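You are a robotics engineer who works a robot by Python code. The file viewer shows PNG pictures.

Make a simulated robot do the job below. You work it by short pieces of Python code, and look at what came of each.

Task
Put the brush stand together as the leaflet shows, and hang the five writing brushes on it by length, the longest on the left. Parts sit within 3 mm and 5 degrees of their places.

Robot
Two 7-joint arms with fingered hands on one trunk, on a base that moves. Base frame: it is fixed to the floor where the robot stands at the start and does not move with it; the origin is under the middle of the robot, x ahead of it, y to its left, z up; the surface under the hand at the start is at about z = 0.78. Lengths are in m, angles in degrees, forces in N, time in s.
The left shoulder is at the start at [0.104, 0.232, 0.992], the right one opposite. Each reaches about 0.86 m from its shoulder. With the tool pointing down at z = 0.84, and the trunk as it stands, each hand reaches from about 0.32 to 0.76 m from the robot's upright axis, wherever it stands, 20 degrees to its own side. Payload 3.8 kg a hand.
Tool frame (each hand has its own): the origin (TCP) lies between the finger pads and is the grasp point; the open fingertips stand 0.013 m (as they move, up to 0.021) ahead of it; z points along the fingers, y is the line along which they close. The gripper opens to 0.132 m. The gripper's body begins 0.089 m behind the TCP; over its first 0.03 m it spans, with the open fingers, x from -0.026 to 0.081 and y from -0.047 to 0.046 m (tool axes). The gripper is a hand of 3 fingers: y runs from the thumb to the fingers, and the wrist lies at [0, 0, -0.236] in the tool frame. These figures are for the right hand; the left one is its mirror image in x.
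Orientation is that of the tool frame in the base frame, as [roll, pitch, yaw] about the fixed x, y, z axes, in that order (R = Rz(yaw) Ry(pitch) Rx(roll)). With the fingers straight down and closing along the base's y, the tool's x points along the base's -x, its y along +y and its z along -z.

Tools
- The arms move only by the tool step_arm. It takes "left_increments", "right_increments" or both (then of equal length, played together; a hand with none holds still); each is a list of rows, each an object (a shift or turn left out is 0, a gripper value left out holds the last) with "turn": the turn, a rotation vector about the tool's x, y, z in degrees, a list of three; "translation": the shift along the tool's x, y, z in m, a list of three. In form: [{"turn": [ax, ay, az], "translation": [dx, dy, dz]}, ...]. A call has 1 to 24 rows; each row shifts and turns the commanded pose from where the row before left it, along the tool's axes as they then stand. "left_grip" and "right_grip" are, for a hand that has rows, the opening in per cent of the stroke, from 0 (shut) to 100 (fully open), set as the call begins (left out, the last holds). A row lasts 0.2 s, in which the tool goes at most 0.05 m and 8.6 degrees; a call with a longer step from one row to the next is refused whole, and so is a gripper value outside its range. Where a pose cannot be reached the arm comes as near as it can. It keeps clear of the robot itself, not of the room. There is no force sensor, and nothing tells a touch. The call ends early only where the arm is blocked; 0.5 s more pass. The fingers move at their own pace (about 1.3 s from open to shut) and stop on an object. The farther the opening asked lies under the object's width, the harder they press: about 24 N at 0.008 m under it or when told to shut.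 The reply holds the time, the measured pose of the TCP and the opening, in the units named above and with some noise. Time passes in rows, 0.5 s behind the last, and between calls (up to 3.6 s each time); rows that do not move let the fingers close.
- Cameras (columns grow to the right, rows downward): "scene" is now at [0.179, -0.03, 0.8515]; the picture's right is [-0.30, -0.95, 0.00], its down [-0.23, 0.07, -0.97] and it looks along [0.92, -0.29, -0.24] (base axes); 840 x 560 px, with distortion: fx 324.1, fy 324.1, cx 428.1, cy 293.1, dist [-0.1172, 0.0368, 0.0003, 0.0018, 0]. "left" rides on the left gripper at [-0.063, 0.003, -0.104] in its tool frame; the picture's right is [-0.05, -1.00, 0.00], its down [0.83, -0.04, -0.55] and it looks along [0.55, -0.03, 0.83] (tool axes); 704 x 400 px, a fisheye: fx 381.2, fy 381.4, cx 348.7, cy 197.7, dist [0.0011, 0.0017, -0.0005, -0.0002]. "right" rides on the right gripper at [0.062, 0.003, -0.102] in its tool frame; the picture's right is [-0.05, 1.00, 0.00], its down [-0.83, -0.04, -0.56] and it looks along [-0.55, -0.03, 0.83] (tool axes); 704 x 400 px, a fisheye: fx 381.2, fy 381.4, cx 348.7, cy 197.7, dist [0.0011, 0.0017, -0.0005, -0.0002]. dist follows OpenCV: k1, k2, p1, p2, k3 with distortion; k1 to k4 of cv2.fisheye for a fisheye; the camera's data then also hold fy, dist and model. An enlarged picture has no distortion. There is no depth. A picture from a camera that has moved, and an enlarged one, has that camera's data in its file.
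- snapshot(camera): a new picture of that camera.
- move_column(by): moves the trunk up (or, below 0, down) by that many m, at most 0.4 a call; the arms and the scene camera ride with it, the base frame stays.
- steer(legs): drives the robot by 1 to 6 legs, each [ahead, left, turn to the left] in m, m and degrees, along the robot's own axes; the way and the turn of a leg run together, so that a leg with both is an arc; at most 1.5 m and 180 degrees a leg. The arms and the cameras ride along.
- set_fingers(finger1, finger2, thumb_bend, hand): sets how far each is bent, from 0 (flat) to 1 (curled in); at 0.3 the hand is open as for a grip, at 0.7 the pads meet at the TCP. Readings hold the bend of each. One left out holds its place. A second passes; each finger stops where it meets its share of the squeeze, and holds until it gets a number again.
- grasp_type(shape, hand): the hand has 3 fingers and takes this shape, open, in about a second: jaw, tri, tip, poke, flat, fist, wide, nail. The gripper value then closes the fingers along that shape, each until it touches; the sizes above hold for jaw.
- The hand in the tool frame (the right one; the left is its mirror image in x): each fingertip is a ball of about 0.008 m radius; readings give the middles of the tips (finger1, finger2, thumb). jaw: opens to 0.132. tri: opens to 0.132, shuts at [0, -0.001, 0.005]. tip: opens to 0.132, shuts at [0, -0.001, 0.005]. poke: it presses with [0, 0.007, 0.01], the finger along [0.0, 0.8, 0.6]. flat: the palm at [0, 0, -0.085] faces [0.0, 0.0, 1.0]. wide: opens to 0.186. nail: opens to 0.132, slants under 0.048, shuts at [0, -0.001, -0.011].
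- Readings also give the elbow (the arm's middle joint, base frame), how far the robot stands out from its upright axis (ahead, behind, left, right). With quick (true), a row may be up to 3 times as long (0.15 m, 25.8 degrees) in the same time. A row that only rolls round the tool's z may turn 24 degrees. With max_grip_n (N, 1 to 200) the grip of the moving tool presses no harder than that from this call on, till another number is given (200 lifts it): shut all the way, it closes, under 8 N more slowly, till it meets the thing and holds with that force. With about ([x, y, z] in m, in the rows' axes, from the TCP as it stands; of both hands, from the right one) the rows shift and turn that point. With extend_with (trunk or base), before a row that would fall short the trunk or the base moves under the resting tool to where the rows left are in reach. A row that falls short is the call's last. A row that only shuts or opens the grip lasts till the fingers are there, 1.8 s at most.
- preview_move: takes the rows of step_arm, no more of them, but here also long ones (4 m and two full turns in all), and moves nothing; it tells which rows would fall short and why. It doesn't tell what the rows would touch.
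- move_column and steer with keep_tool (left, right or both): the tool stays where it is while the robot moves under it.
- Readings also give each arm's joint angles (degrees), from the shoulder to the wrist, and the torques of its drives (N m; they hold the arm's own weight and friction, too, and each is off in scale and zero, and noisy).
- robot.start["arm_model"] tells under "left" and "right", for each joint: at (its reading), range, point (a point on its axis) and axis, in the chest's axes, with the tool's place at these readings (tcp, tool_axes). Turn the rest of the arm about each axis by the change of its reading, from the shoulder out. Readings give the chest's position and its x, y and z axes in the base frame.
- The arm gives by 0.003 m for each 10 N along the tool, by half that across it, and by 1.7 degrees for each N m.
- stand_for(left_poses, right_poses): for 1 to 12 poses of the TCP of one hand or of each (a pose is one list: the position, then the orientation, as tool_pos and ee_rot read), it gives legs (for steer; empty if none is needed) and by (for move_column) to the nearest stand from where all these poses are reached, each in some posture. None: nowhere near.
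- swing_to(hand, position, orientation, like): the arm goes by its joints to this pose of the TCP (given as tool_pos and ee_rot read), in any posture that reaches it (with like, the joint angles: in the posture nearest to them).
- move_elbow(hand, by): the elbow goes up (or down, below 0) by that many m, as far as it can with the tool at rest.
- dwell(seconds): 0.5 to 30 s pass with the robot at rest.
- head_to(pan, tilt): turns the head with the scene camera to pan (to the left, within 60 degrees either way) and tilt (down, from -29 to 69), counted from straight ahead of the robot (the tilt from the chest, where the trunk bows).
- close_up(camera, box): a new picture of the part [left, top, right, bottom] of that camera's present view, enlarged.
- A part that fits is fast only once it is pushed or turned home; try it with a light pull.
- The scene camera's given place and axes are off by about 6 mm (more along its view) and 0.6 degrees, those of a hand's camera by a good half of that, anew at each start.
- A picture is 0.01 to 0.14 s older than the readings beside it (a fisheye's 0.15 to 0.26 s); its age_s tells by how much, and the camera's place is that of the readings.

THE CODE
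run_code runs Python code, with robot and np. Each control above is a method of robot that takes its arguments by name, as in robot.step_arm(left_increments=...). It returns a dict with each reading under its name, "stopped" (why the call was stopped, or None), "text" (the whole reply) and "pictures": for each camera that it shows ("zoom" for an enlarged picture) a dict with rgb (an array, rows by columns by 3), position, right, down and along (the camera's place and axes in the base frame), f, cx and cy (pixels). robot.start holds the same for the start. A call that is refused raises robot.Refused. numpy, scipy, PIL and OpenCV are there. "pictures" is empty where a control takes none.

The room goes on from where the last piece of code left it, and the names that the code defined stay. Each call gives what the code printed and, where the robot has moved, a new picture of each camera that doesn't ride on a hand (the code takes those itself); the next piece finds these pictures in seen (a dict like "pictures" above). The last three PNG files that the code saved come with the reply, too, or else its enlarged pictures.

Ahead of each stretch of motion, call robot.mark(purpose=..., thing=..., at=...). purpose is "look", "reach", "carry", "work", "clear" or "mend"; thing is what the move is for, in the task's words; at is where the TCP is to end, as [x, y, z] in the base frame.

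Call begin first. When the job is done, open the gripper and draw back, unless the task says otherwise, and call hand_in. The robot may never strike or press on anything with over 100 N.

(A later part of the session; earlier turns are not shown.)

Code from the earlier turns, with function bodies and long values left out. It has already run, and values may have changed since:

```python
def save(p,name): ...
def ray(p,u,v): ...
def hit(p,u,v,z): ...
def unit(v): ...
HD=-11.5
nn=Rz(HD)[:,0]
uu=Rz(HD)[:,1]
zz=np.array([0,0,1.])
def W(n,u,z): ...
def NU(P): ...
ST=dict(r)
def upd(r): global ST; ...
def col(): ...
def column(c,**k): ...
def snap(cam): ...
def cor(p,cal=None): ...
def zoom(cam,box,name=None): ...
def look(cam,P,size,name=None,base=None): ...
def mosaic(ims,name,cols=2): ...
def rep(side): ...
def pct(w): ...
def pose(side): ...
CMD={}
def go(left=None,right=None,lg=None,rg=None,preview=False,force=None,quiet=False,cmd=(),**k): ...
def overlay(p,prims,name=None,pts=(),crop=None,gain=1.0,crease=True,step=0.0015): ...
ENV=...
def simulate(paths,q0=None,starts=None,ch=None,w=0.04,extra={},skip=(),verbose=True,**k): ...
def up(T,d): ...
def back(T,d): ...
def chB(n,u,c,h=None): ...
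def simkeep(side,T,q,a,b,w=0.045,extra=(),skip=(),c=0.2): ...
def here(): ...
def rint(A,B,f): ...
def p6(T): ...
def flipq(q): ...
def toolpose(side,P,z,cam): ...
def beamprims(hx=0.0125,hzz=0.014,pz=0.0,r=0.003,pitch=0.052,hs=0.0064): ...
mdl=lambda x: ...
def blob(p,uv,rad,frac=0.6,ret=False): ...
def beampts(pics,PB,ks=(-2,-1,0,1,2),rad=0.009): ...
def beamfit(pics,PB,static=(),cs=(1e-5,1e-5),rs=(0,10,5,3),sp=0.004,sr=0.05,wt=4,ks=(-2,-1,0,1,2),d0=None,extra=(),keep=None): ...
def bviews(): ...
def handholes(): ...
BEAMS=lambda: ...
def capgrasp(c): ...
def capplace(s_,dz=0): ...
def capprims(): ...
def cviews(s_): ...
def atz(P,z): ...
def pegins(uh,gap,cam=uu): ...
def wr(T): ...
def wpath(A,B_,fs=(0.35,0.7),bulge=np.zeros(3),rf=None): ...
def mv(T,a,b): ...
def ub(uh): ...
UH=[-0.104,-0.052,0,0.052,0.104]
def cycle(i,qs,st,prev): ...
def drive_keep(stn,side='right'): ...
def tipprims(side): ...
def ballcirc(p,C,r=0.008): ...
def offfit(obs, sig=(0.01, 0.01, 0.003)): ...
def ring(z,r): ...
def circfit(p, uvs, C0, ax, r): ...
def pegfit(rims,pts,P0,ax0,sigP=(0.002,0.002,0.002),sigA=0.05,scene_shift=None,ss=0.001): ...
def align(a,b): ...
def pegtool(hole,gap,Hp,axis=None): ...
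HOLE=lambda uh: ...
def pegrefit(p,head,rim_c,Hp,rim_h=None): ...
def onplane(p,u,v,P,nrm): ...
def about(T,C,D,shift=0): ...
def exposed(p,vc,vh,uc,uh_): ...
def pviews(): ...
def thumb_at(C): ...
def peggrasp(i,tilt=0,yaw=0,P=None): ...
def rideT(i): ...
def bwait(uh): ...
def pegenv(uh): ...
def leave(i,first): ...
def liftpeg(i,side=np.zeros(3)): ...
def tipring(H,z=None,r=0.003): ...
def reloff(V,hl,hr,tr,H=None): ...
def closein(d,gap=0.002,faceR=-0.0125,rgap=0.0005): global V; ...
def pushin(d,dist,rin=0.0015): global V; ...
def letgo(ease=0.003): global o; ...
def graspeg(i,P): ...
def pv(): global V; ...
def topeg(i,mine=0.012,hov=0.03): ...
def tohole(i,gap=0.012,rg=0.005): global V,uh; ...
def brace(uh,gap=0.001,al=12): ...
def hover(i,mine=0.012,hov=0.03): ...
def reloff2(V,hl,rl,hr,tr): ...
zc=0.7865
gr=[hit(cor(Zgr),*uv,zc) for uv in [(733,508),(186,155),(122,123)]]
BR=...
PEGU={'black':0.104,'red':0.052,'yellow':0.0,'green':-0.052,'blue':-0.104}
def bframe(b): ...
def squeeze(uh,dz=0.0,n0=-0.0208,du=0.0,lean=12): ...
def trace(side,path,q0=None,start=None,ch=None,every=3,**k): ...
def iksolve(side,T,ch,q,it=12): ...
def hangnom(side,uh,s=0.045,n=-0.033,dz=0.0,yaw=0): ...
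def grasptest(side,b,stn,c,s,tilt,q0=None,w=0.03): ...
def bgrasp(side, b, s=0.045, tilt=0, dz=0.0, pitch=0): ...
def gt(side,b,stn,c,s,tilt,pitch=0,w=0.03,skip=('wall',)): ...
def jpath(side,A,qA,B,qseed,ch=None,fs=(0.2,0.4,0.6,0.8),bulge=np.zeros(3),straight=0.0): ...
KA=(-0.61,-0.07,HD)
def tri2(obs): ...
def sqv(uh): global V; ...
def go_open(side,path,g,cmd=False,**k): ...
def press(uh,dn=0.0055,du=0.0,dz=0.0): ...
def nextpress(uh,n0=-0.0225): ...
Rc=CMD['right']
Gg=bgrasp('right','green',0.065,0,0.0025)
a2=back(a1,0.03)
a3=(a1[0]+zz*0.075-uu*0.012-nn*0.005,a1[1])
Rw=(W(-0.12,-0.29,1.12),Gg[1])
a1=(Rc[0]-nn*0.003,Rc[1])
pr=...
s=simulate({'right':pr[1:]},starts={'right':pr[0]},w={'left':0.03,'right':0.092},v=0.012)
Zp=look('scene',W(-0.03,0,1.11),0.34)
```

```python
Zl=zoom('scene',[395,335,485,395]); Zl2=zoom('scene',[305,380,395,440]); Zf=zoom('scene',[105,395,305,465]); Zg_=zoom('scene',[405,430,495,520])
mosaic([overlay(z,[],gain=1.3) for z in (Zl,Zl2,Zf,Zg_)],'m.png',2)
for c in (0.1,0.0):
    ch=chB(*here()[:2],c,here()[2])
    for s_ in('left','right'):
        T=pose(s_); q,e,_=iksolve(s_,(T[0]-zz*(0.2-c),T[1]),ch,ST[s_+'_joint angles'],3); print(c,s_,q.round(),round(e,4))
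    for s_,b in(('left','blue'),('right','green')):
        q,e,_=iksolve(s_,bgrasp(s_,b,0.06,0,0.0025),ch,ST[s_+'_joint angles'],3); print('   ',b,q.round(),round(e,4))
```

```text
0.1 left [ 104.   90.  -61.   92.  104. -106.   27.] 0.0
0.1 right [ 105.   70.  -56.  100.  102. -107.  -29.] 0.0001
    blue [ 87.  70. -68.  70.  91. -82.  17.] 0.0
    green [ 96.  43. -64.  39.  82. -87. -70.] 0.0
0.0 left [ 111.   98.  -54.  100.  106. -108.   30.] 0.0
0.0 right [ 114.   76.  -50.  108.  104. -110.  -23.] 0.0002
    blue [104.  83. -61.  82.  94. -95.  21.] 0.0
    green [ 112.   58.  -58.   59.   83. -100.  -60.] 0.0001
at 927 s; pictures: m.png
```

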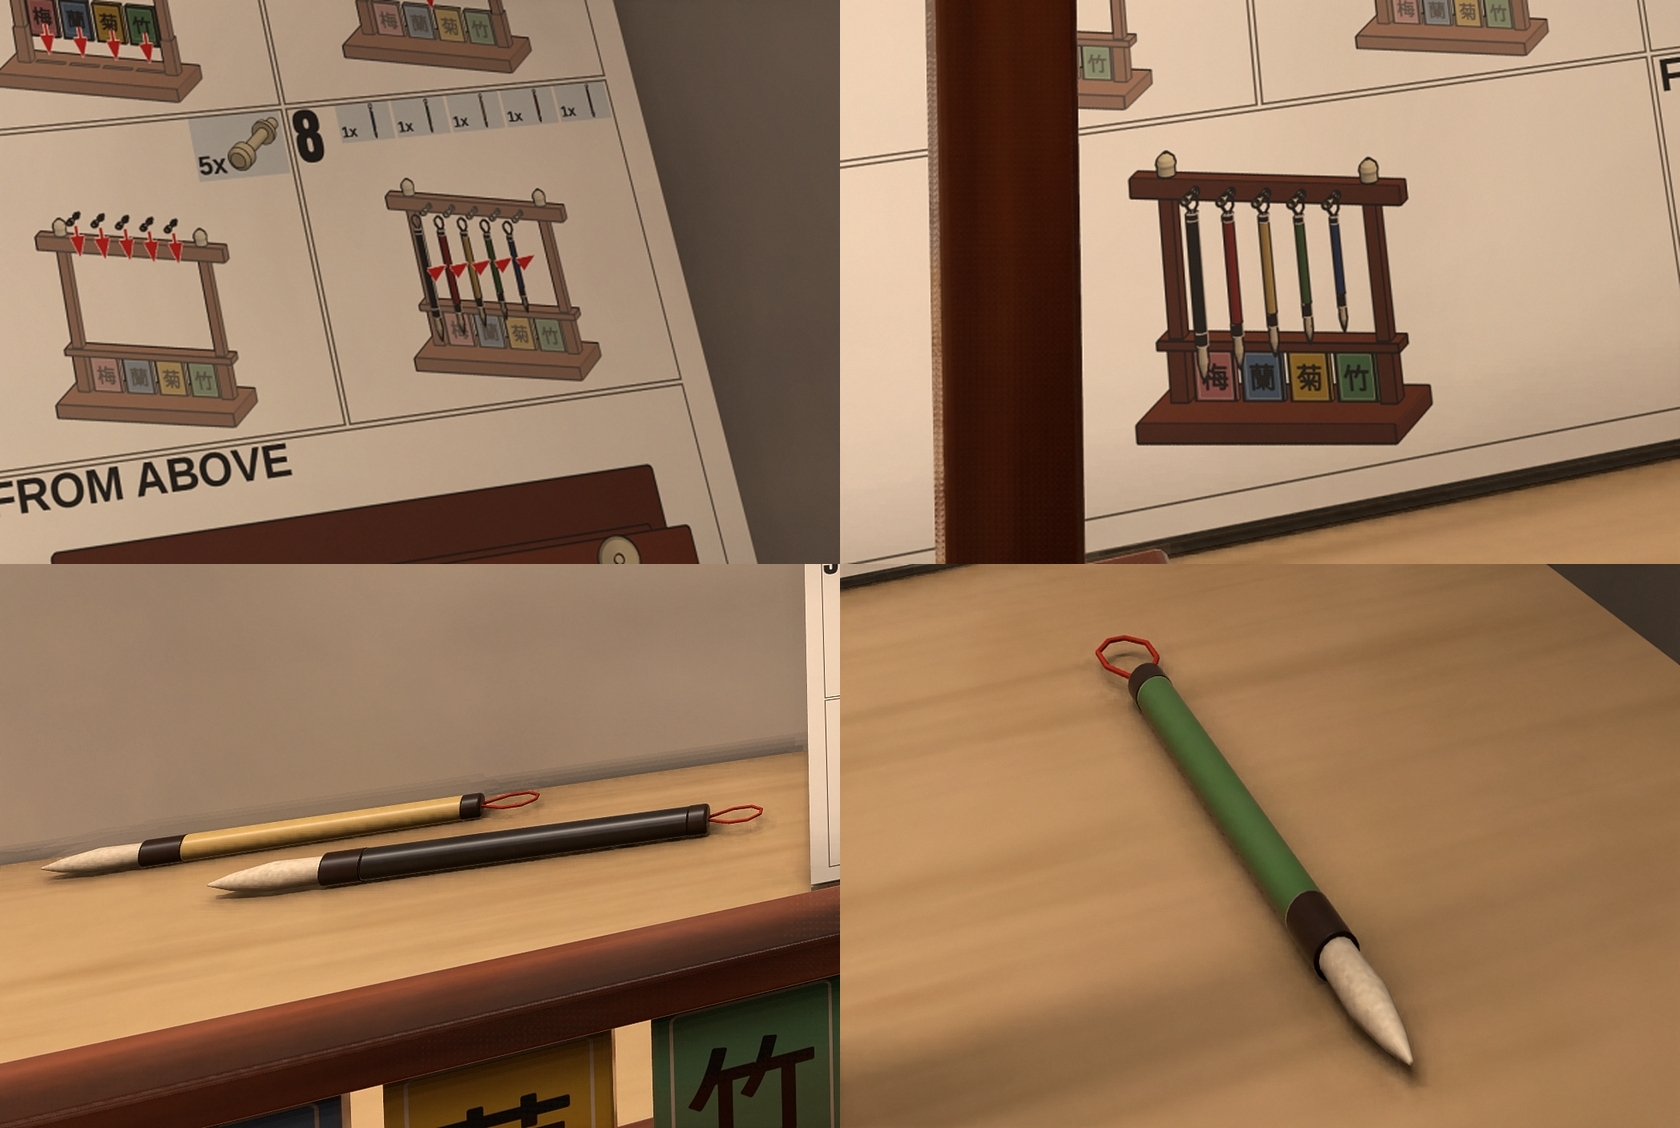

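```python
zc2=0.787
ye=[hit(cor(Zf),*uv,zc2) for uv in [(42,306),(481,240),(539,231)]]; bk=[hit(cor(Zf),*uv,0.788) for uv in [(208,321),(707,255),(762,246)]]
for nm,b in(('yellow',ye),('black',bk)): print(nm,[NU(p).round(4).tolist() for p in b],np.linalg.norm(b[0]-b[1]))
gr2=[hit(cor(Zg_),*uv,zc) for uv in [(571,499),(305,113),(280,74)]]; print('green',[NU(p).round(4).tolist() for p in gr2])
for c in (0.1,0.05):
  for b,s_,tilt,stns in (('black',0.09,0,[(-0.33,0.25,-45),(-0.33,0.22,-42),(-0.33,0.28,-50)]),('yellow',0.085,18,[(-0.33,0.25,-40),(-0.33,0.28,-45),(-0.33,0.3,-50)]),('red',0.08,8,[(-0.33,0.40,-25),(-0.33,0.5,-35),(-0.33,0.33,-20),(-0.33,0.55,-45)])):
    for st in stns:
        E,D,M,q,dist=gt('left',b,(st[0],st[1],HD+st[2]),c,s_,tilt); print(c,b,st,round(E,4),round(float(D[0]),3),D[1:3],round(M),q.round(),round(dist,3))
```

```text
yellow [[0.4239, 0.245, 0.787], [0.4163, 0.0475, 0.787], [0.4156, 0.0178, 0.787]] 0.19770198772051784
black [[0.3639, 0.1571, 0.788], [0.3349, -0.0765, 0.788], [0.3337, -0.1057, 0.788]] 0.2354148611717111
green [[-0.0656, -0.3453, 0.7865], [0.1179, -0.362, 0.7865], [0.1446, -0.3651, 0.7865]]
0.1 black (-0.33, 0.25, -45) 0.0001 0.055 ('upper', 'tbeam') 29 [  99.   52.  -80.   49.   96.  -81. -124.] 0.59
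0.1 black (-0.33, 0.22, -42) 0.0002 0.044 ('upper', 'tbeam') 29 [  99.   52.  -80.   52.   95.  -81. -124.] 0.584
0.1 black (-0.33, 0.28, -50) 0.0001 0.064 ('upper', 'tbeam') 29 [  98.   55.  -79.   49.   96.  -81. -122.] 0.589
0.1 yellow (-0.33, 0.25, -40) 0.0 0.077 ('upper', 'roll') 42 [  97.   66.  -84.   70.   81.  -68. -113.] 0.542
0.1 yellow (-0.33, 0.28, -45) 0.0001 0.075 ('upper', 'roll') 42 [  95.   70.  -84.   71.   81.  -68. -111.] 0.538
0.1 yellow (-0.33, 0.3, -50) 0.0 0.077 ('upper', 'roll') 42 [  93.   75.  -83.   74.   81.  -67. -109.] 0.531
0.1 red (-0.33, 0.4, -25) 0.0 0.018 ('thb', 'disc2_1') 37 [ 94.  67. -79.  62.  92. -72.  38.] 0.561
0.1 red (-0.33, 0.5, -35) 0.0 0.018 ('thb', 'disc2_1') 38 [ 93.  72. -79.  68.  92. -72.  49.] 0.547
0.1 red (-0.33, 0.33, -20) 0.0 0.018 ('thb', 'disc2_1') 37 [ 94.  66. -78.  57.  93. -72.  29.] 0.573
0.1 red (-0.33, 0.55, -45) 0.0 0.018 ('thb', 'disc2_1') 39 [ 88.  83. -79.  75.  93. -70.  55.] 0.528
0.05 black (-0.33, 0.25, -45) 0.0001 0.067 ('upper', 'tbeam') 23 [ 108.   60.  -77.   59.   95.  -87. -119.] 0.569
0.05 black (-0.33, 0.22, -42) 0.0001 0.057 ('upper', 'tbeam') 23 [ 108.   60.  -77.   62.   95.  -87. -119.] 0.563
0.05 black (-0.33, 0.28, -50) 0.0 0.076 ('upper', 'tbeam') 23 [ 107.   63.  -77.   59.   95.  -86. -117.] 0.569
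0.05 yellow (-0.33, 0.25, -40) 0.0 0.044 ('upper', 'roll') 35 [ 105.   73.  -80.   77.   81.  -74. -112.] 0.521
0.05 yellow (-0.33, 0.28, -45) 0.0 0.043 ('upper', 'roll') 35 [ 104.   77.  -80.   79.   81.  -74. -110.] 0.517
0.05 yellow (-0.33, 0.3, -50) 0.0002 0.043 ('upper', 'roll') 35 [ 102.   83.  -79.   81.   81.  -74. -108.] 0.51
0.05 red (-0.33, 0.4, -25) 0.0 0.018 ('thb', 'disc2_1') 31 [103.  75. -76.  70.  92. -78.  40.] 0.542
0.05 red (-0.33, 0.5, -35) 0.0001 0.018 ('thb', 'disc2_1') 31 [101.  80. -76.  75.  91. -78.  51.] 0.527
0.05 red (-0.33, 0.33, -20) 0.0 0.018 ('thb', 'disc2_1') 31 [102.  74. -75.  66.  92. -78.  32.] 0.553
0.05 red (-0.33, 0.55, -45) 0.0 0.018 ('thb', 'disc2_1') 32 [ 96.  90. -75.  81.  93. -76.  56.] 0.51
at 927 s; pictures: none, as the robot has not moved
```

```python
BR['green']=((gr[0]+gr2[0])/2,(gr[1]+gr2[1])/2)
column(0.1); print(col()); rep('left'); rep('right')
upd(robot.head_to(pan=8.0,tilt=10.0))
Gb=bgrasp('left','blue',0.055,0,0.003); Gg=bgrasp('right','green',0.06,0,0.003)
pl=[(Gb[0]+zz*0.11-nn*0.015,Gb[1]),up(Gb,0.045)]; pr=[(Gg[0]+zz*0.11-nn*0.03,Gg[1]),up(Gg,0.045)]
s=simulate({'left':pl+[Gb],'right':pr+[Gg]},w={'left':0.032,'right':0.06})
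if s['env'][0]>0.03 and s['err']<0.001:
    go(left=pl,right=pr,lg=pct(0.032),rg=pct(0.032))
    Lv=snap('left'); Rv=snap('right')
    mosaic([overlay(Lv,[],pts=BR['blue']),overlay(Rv,[],pts=BR['green'])],'m.png',2)
```

```text
0.09999999999999998
left tcp nuz [-0.1229  0.3175  1.0141] z [ 0.004 -0.001 -1.   ] x [ 0.057  0.998 -0.   ] w 0.0312 q [90.4, 87.0, -33.2, 95.4, 98.5, -115.4, 31.1] elb [-0.358  0.44   1.118]
right tcp nuz [-0.1209 -0.3002  0.9967] z [-0.004 -0.001 -1.   ] x [-0.996  0.086  0.004] w 0.0993 q [100.8, 68.8, -40.8, 103.5, 98.7, -115.5, -24.9] elb [-0.277 -0.517  1.101]
n 9 ikerr 0.0002 env (np.float64(0.066), 'left', 'cam', 'rail', 8) self (np.float64(0.349), 'upper', 'upper', 5) margin {'left': (2, 6), 'right': (2, 6)} {'left': ([82.0, 72.0, -51.0, 76.0, 83.0, -89.0, 18.0], [-0.31, 0.41, 1.04]), 'right': ([98.0, 51.0, -60.0, 52.0, 81.0, -90.0, -63.0], [-0.23, -0.44, 1.04])}
left tcp nuz [-0.0198  0.3284  0.8385] z [-0.001  0.001 -1.   ] x [0.062 0.998 0.001] w 0.0312 q [85.7, 72.9, -49.3, 75.4, 84.6, -94.6, 18.1] elb [-0.309  0.408  1.054]
   err mm [ 2.4 -0.1 -0. ] deg [ 0.07  0.06 -0.28] tq [13.03, 8.57, 6.05, 0.74, -0.06, 0.09, 0.05] t 932.3
right tcp nuz [ 0.0618 -0.3566  0.8389] z [-0. -0. -1.] x [-0.996  0.087  0.   ] w 0.032 q [102.3, 51.6, -61.7, 50.9, 82.8, -93.1, -64.0] elb [-0.225 -0.439  1.059]
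   err mm [2.5 0.4 0.4] deg [-0.01  0.01  0.16] tq [16.66, 7.07, 5.27, 1.09, -0.13, 0.05, -0.02] t 932.3
at 932 s; pictures: scene, m.png
```

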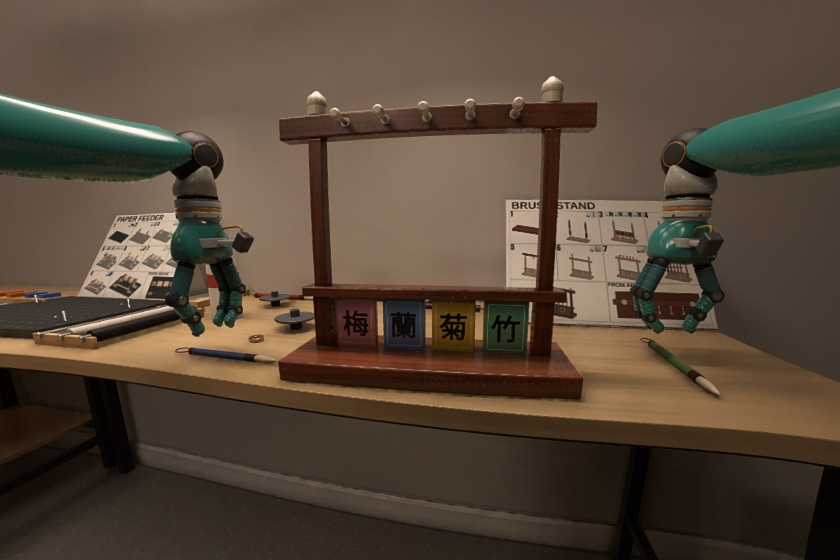

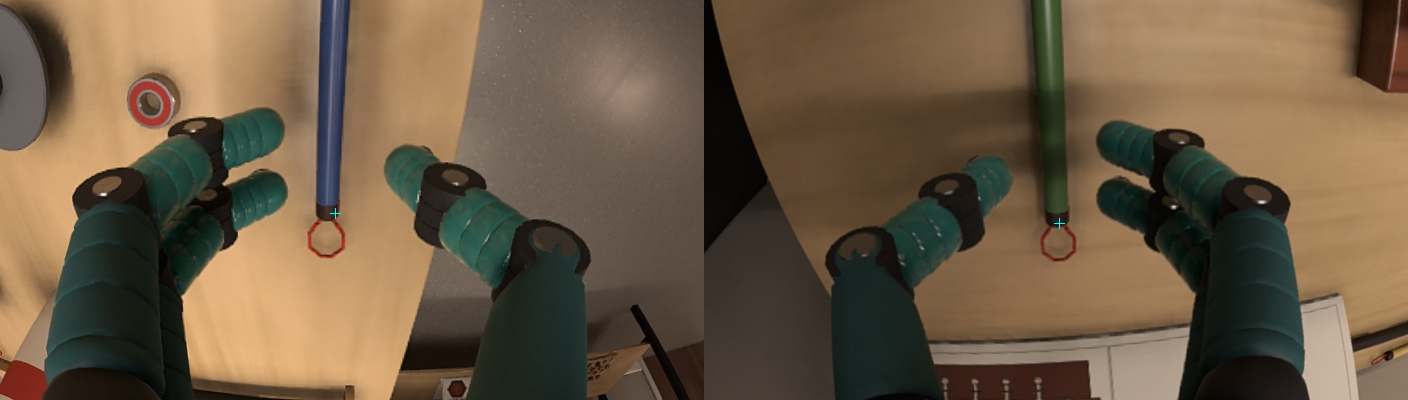

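```python
Zl=zoom('left',[275,165,380,270]); Zr=zoom('right',[300,170,405,275])
bs=snap('scene'); Zsl=look('scene',W(-0.02,0.34,0.81),0.17,base=bs); Zsr=look('scene',W(0.08,-0.358,0.81),0.15,base=bs)
mosaic([overlay(Zl,[],gain=1.2),overlay(Zr,[],gain=1.4),overlay(Zsl,[ballcirc(Zsl,c) for c in tipprims('left')],gain=1.3),overlay(Zsr,[ballcirc(Zsr,c) for c in tipprims('right')],gain=1.4)],'m.png',2)
```

```text
at 932 s; pictures: m.png
```

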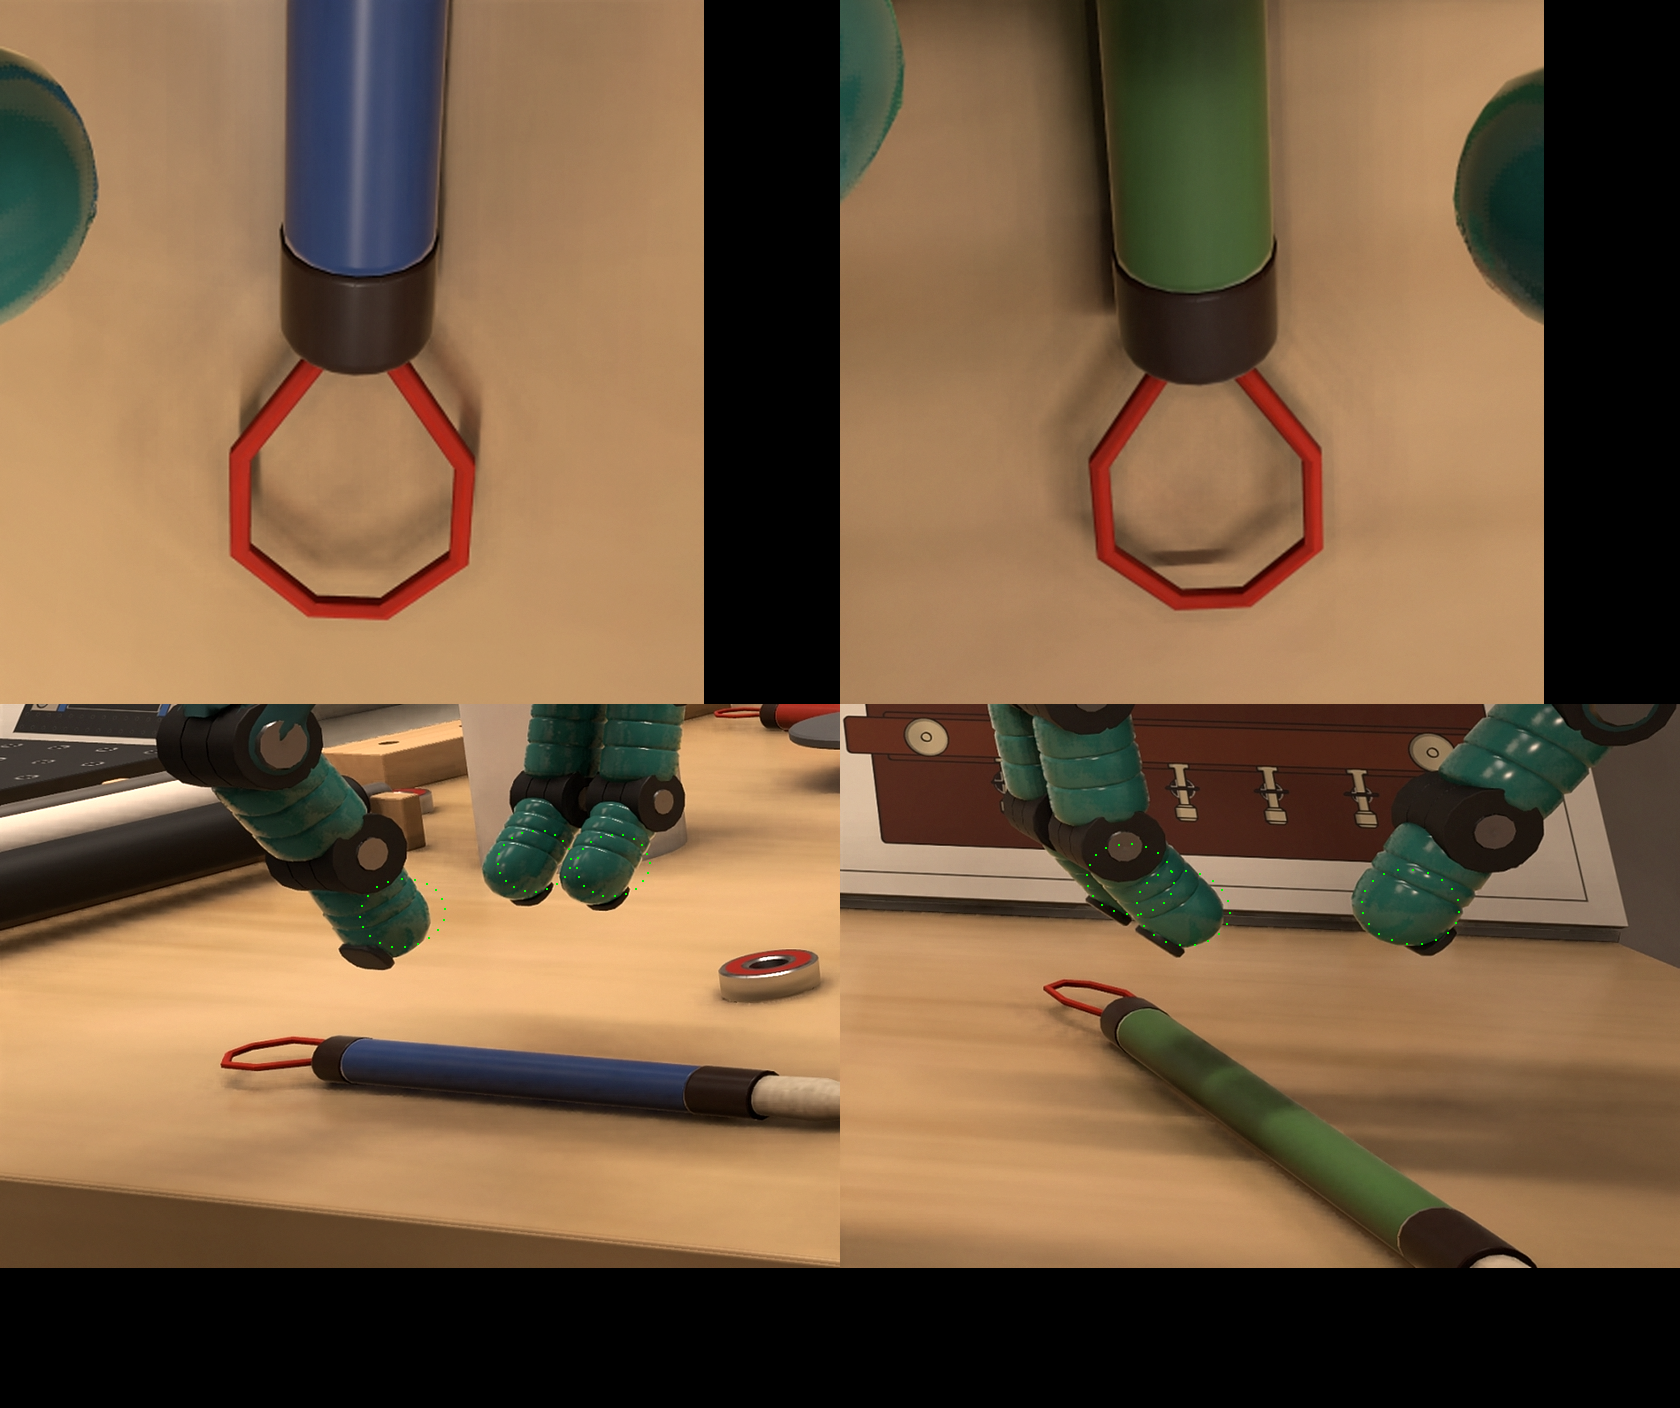

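```python
LVl=[(241,453),(241,551),(312,606),(386,608),(459,557),(464,464)]; LVr=[(260,463),(266,553),(339,599),(408,596),(473,543),(472,455)]
Xl,r1=tri2([(Zl,349,607),(Zsl,227+15,355-3)]); Xr,r2=tri2([(Zr,373.5,597.5),(Zsr,218+5,281-5)])
print('blue loop end',NU(Xl),r1,'green',NU(Xr),r2)
Xl2,r1=tri2([(Zl,360,276),(Zsl,355+15,335-3)]); print('blue cap edge top',NU(Xl2),r1)
for Z_,LV_,z_ in((Zl,LVl,0.7865),(Zr,LVr,0.787)):
    P_=np.array([NU(hit(cor(Z_),*uv,z_)) for uv in LV_]); c_=(P_[2]+P_[3])/2; x_=unit(c_-(P_[0]+P_[5])/2); y_=np.cross(zz,x_)
    print(np.round([[(p-c_)@x_*1e3,(p-c_)@y_*1e3] for p in P_],2).tolist(),c_)
def dia(p,a,b,z): 
    q=cor(p); m=hit(q,(a[0]+b[0])/2,a[1],z); return np.linalg.norm(unit(ray(q,*a))-unit(ray(q,*b)))*np.linalg.norm(m-q['position']),NU(m)
print(dia(Zl,(286,120),(441,120),0.7865),dia(Zl,(281,300),(435,300),0.7865),dia(Zr,(265,120),(430,120),0.787),dia(Zr,(276,300),(437,300),0.787))
print('butt top',NU(hit(cor(Zl),357,374,0.7865+0.0058)),NU(hit(cor(Zr),358,384,0.787+0.006)))
print('wire',np.linalg.norm(hit(cor(Zl),231,500,0.7865)-hit(cor(Zl),251,500,0.7865)))
```

```text
blue loop end [-0.0128  0.4166  0.7823] [[0.3, 0.5], [0.2, 0.1]] green [ 0.1484 -0.3641  0.7859] [[17.3, 12.9], [7.5, 4.4]]
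blue cap edge top [-0.0154  0.3753  0.7911] [[-2.9, -4.3], [-1.7, -0.4]]
[[-16.16, -8.94], [-5.78, -8.99], [0.03, -3.1], [-0.03, 3.1], [-5.97, 8.96], [-15.87, 8.94]] [-0.0131  0.4127  0.7865]
[[-15.97, -8.94], [-5.78, -9.09], [0.0, -3.03], [-0.0, 3.03], [-5.9, 8.85], [-15.82, 8.94]] [ 0.1456 -0.3653  0.787 ]
(np.float64(0.011305858807283844), array([-0.016 ,  0.3649,  0.7865])) (np.float64(0.011785152327190412), array([-0.015 ,  0.3811,  0.7865])) (np.float64(0.012646636870916543), array([ 0.0959, -0.3611,  0.787 ])) (np.float64(0.012959876705057643), array([ 0.1131, -0.3626,  0.787 ]))
butt top [-0.0151  0.3838  0.7923] [ 0.1169 -0.3631  0.793 ]
wire 0.0016211282378879993
at 932 s; pictures: none, as the robot has not moved
```

```python
def setbrush(name,Zloop,uvs,Pv,uv_far,z,Lb):
    E=hit(cor(Zloop),*np.mean([uvs[2],uvs[3]],0),z); F=hit(cor(Pv),*uv_far,z+0.0005); x=unit(E-F); x[2]=0; x=unit(x)
    BR[name]=(E-x*(0.0285+Lb),E-x*0.0285); print(name,[NU(p).round(4).tolist() for p in BR[name]])
BL={'blue':0.164,'green':0.184,'yellow':0.200,'red':0.222,'black':0.238}
setbrush('blue',Zl,LVl,Lv,(335.5,0),0.785,BL['blue']); setbrush('green',Zr,LVr,Rv,(342.5,0),0.7862,BL['green'])
def bgr(side,b,s,ztcp,tilt=0):
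    G=bgrasp(side,b,s,tilt); return (G[0]+zz*(ztcp-G[0][2]),G[1])
Gb=bgr('left','blue',0.055,0.779+0.0165); Gg=bgr('right','green',0.06,0.7798+0.0165)
go(left=[up(Gb,0.018),Gb],right=[up(Gg,0.018),Gg],v=0.012,lg=pct(0.028),rg=pct(0.028))
bs=snap('scene'); Zsl=look('scene',Gb[0],0.09,base=bs); Zsr=look('scene',Gg[0],0.09,base=bs)
mosaic([overlay(snap('left'),[]),overlay(snap('right'),[]),overlay(Zsl,[],gain=1.4),overlay(Zsr,[],gain=1.6)],'m.png',2)
```

```text
blue [[-0.0247, 0.222, 0.785], [-0.0147, 0.3857, 0.785]]
green [[-0.0653, -0.347, 0.7862], [0.118, -0.3629, 0.7862]]
left tcp nuz [-0.0198  0.3316  0.7952] z [-0.     0.001 -1.   ] x [0.06  0.998 0.   ] w 0.0306 q [83.5, 72.0, -52.2, 74.2, 84.2, -89.3, 17.4] elb [-0.307  0.408  1.038]
   err mm [-1.7  0.8 -0.3] deg [0.03 0.03 0.06] tq [13.04, 8.58, 6.06, 0.71, 0.01, 0.02, 0.0] t 933.7
right tcp nuz [ 0.057  -0.3575  0.7966] z [ 0.001  0.001 -1.   ] x [-0.996  0.086 -0.001] w 0.0275 q [99.5, 51.9, -64.2, 52.6, 83.7, -88.4, -63.0] elb [-0.23  -0.443  1.044]
   err mm [-1.2  0.2  0.3] deg [ 0.04 -0.05  0.02] tq [16.26, 6.36, 5.58, 0.47, -0.11, 0.05, -0.1] t 933.7
at 934 s; pictures: scene, m.png
```

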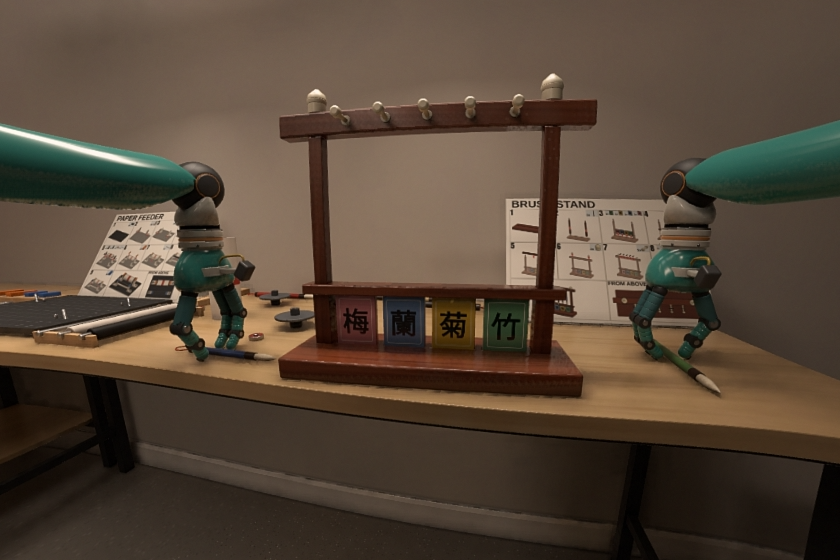

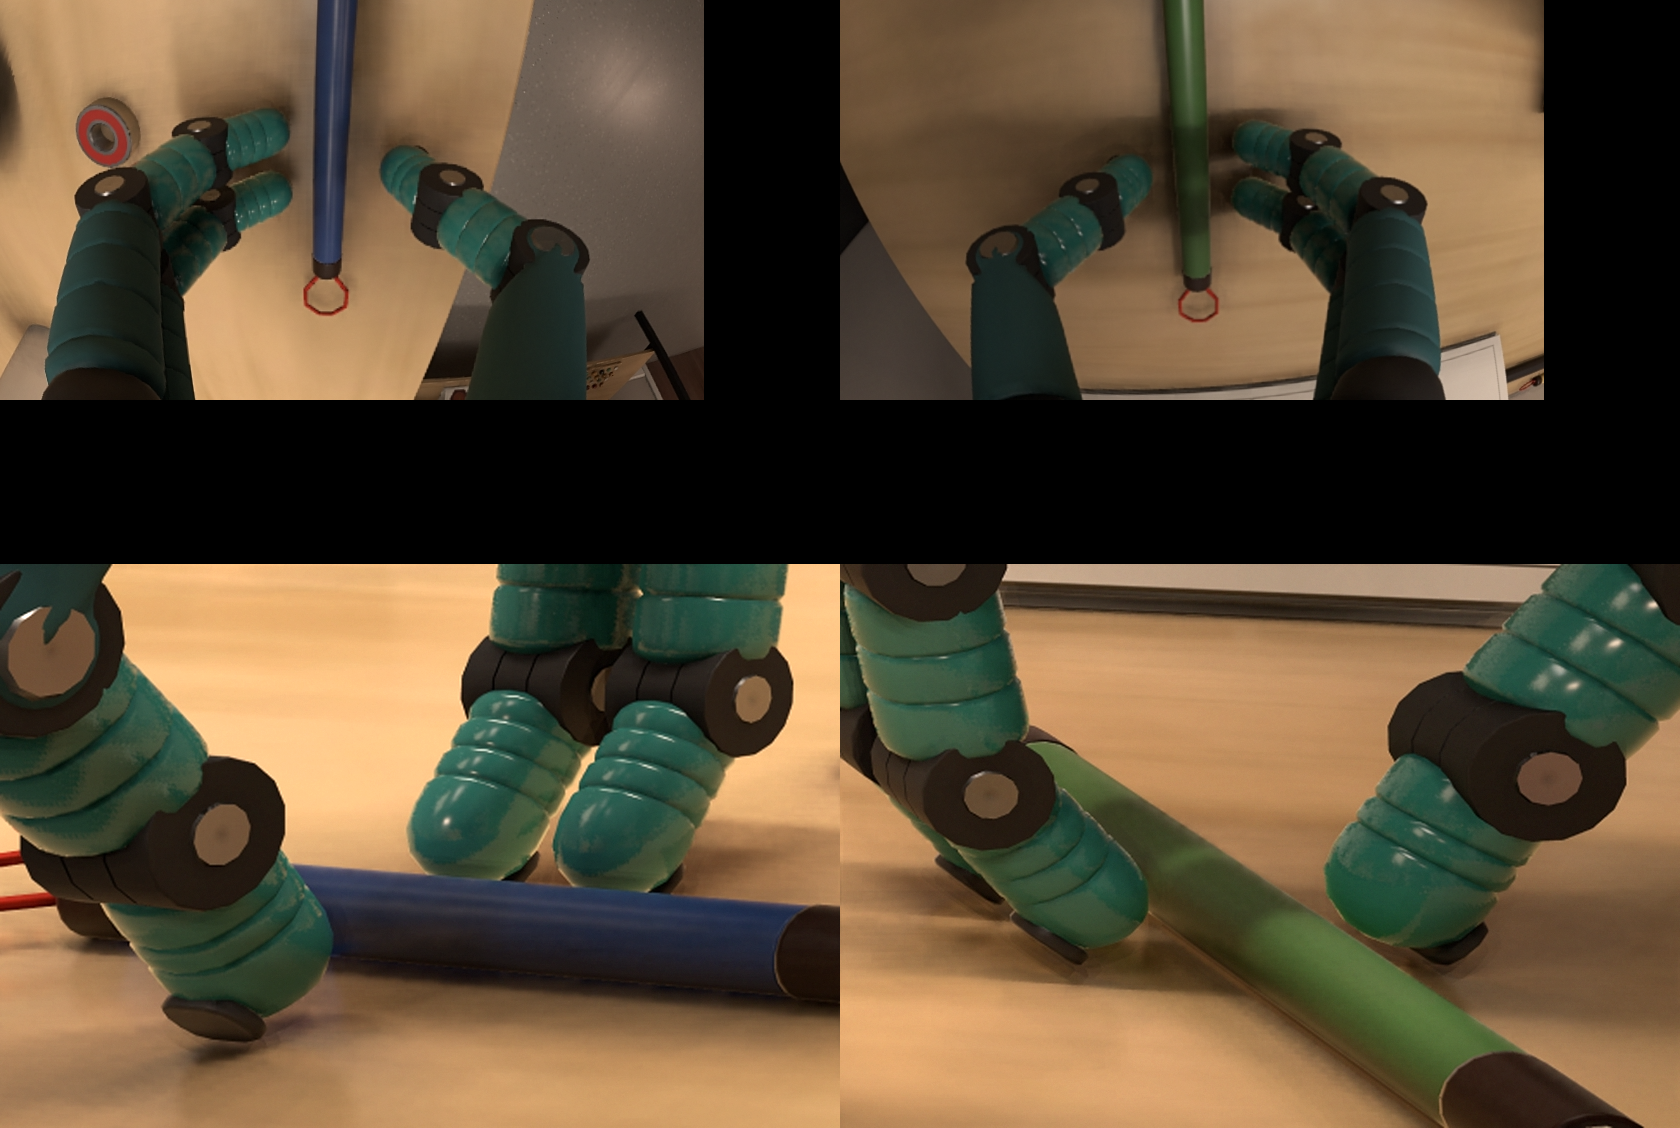

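```python
Za=look('scene',tipprims('left')[2]-zz*0.008,0.04,base=bs); Zb_=look('scene',tipprims('right')[0]-zz*0.008,0.04,base=bs)
mosaic([overlay(Za,[],gain=1.6),overlay(Zb_,[],gain=1.9)],'m.png',2); print(Za['f'],np.linalg.norm(cor(Za)['position']-tipprims('left')[2]),np.linalg.norm(cor(Zb_)['position']-tipprims('right')[0]))
```

```text
4503.9 0.5709389302848402 0.5727291297427748
at 934 s; pictures: m.png
```

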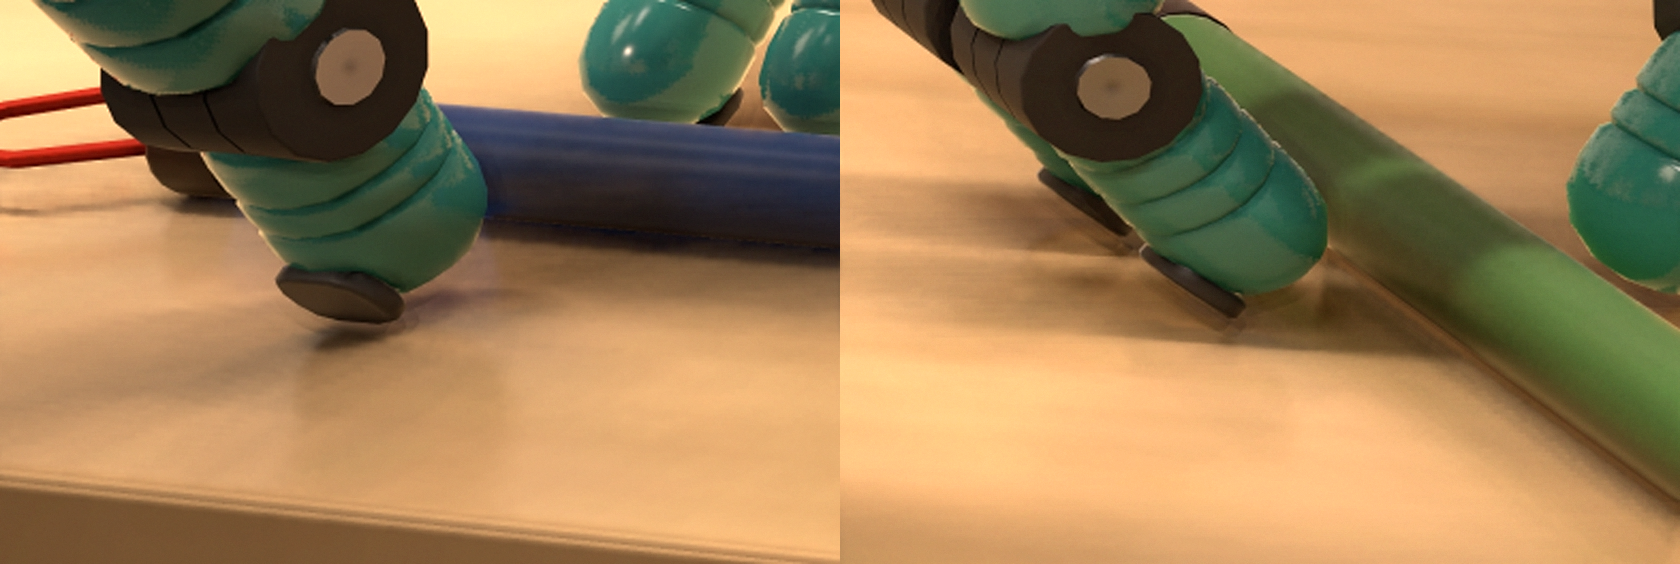

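```python
Lc=CMD['left']; Rc=CMD['right']
go(left=[(Lc[0]-zz*0.0012+nn*0.001,Lc[1])],right=[(Rc[0]-zz*0.0016,Rc[1])],cmd=True,v=0.003)
z0={'translation':[0,0,0],'turn':[0,0,0]}
upd(robot.step_arm(left_increments=[z0],right_increments=[z0],left_grip=0.0,right_grip=0.0,max_grip_n=7))
for s_ in('left','right'): rep(s_); print(ST[s_+'_fingertips'],ST[s_+'_joint torques'])
bs=snap('scene'); Zsl=look('scene',Gb[0],0.09,base=bs); Zsr=look('scene',Gg[0],0.09,base=bs)
mosaic([overlay(snap('left'),[]),overlay(snap('right'),[]),overlay(Zsl,[],gain=1.4),overlay(Zsr,[],gain=1.6)],'m.png',2)
```

```text
left tcp nuz [-0.0188  0.3306  0.795 ] z [ 0.001 -0.002 -1.   ] x [ 0.062  0.998 -0.002] w 0.0306 q [83.4, 72.0, -52.2, 74.2, 84.1, -89.2, 17.3] elb [-0.307  0.408  1.038]
   err mm [-1.7 -0.2  0.7] deg [-0.09 -0.07 -0.09] tq [12.83, 8.72, 5.83, 0.43, 0.03, -0.01, -0.02] t 934.2
right tcp nuz [ 0.0579 -0.3559  0.7954] z [ 0.001  0.002 -1.   ] x [-0.996  0.088 -0.001] w 0.0275 q [99.4, 51.8, -64.2, 52.5, 83.7, -88.3, -63.0] elb [-0.232 -0.443  1.042]
   err mm [-0.4  1.8  0.7] deg [ 0.11 -0.06 -0.05] tq [16.65, 6.5, 5.22, 0.71, -0.09, 0.0, -0.07] t 934.2
left tcp nuz [-0.0183  0.3326  0.7946] z [ 0.     0.001 -1.   ] x [0.06  0.998 0.001] w 0.0087 q [83.5, 71.8, -52.2, 73.9, 84.1, -89.3, 17.2] elb [-0.307  0.409  1.038]
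[[-0.012, 0.0116, 0.0054], [0.0124, 0.0116, 0.0052], [0.0, -0.0139, 0.0042]] [12.13, 8.97, 5.4, 0.81, 0.18, -0.09, 0.03]
right tcp nuz [ 0.0577 -0.3562  0.7957] z [ 0.002  0.001 -1.   ] x [-0.996  0.088 -0.002] w 0.0058 q [99.4, 51.8, -64.2, 52.5, 83.6, -88.3, -63.0] elb [-0.23  -0.442  1.042]
[[0.0124, 0.0131, 0.0046], [-0.0121, 0.0128, 0.006], [0.0004, -0.0119, 0.0054]] [15.17, 6.28, 4.83, 1.05, 0.11, -0.05, -0.07]
at 936 s; pictures: scene, m.png
```

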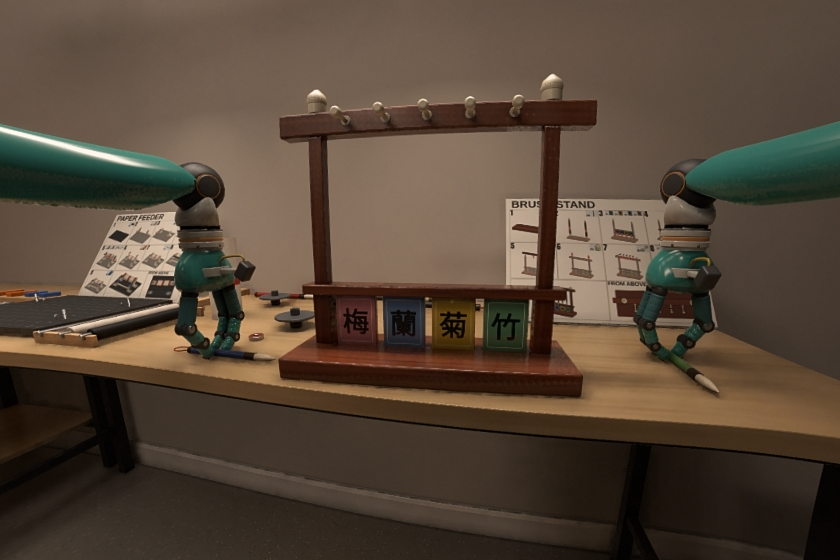

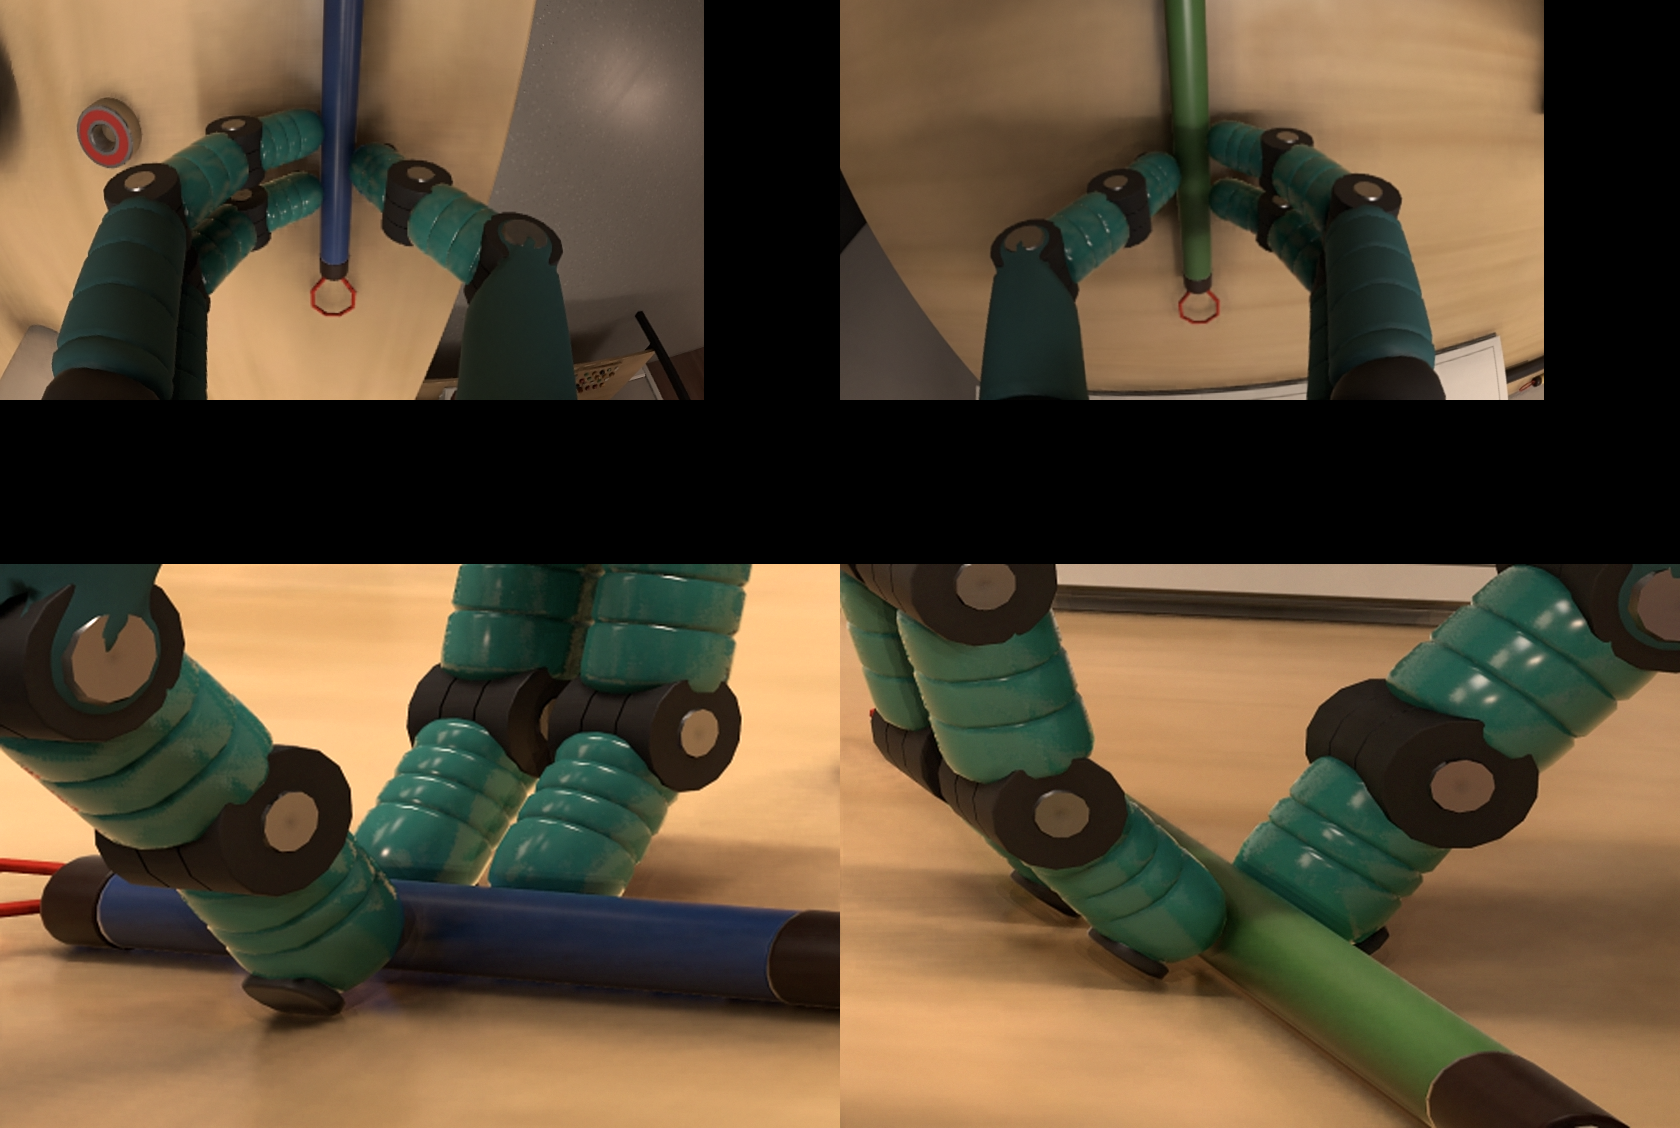

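```python
HB={'blue':hangnom('left',PEGU['blue'],0.055),'green':hangnom('right',PEGU['green'],0.06)}
robot.mark(purpose='carry',thing='blue and green brushes',at=HB['blue'][0].tolist())
go(left=[up(CMD['left'],0.035)],right=[up(CMD['right'],0.035)],cmd=True,v=0.01)
for s_ in('left','right'): print(ST[s_+'_fingertips'])
bs=snap('scene'); Zsl=look('scene',pose('left')[0],0.2,base=bs); Zsr=look('scene',pose('right')[0],0.16,base=bs)
Zl=zoom('left',[280,240,390,350]); Zr=zoom('right',[305,245,415,355])
mosaic([overlay(Zl,[]),overlay(Zr,[],gain=1.3),overlay(Zsl,[],gain=1.3),overlay(Zsr,[],gain=1.5)],'m.png',2)
```

```text
left tcp nuz [-0.0192  0.3316  0.83  ] z [ 0.001  0.002 -1.   ] x [0.059 0.998 0.002] w 0.0086 q [86.1, 73.2, -50.9, 74.8, 85.1, -93.2, 17.5] elb [-0.305  0.41   1.05 ]
   err mm [-2.1  0.9  0.7] deg [ 0.12 -0.03  0.08] tq [14.05, 8.86, 6.08, 0.21, 0.04, -0.06, -0.03] t 937.1
right tcp nuz [ 0.057  -0.3573  0.8293] z [ 0.     0.002 -1.   ] x [-0.996  0.086 -0.   ] w 0.0071 q [101.8, 53.2, -63.1, 53.6, 84.1, -91.9, -62.6] elb [-0.228 -0.445  1.056]
   err mm [-1.3  0.4 -0.4] deg [ 0.13 -0.02  0.02] tq [17.05, 6.55, 5.37, 0.62, -0.06, -0.02, -0.08] t 937.1
[[-0.012, 0.0116, 0.0054], [0.0125, 0.011, 0.0053], [-0.0004, -0.0122, 0.0026]]
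[[0.0124, 0.0131, 0.0046], [-0.0121, 0.0128, 0.006], [0.0004, -0.0114, 0.0044]]
at 937 s; pictures: scene, m.png
```

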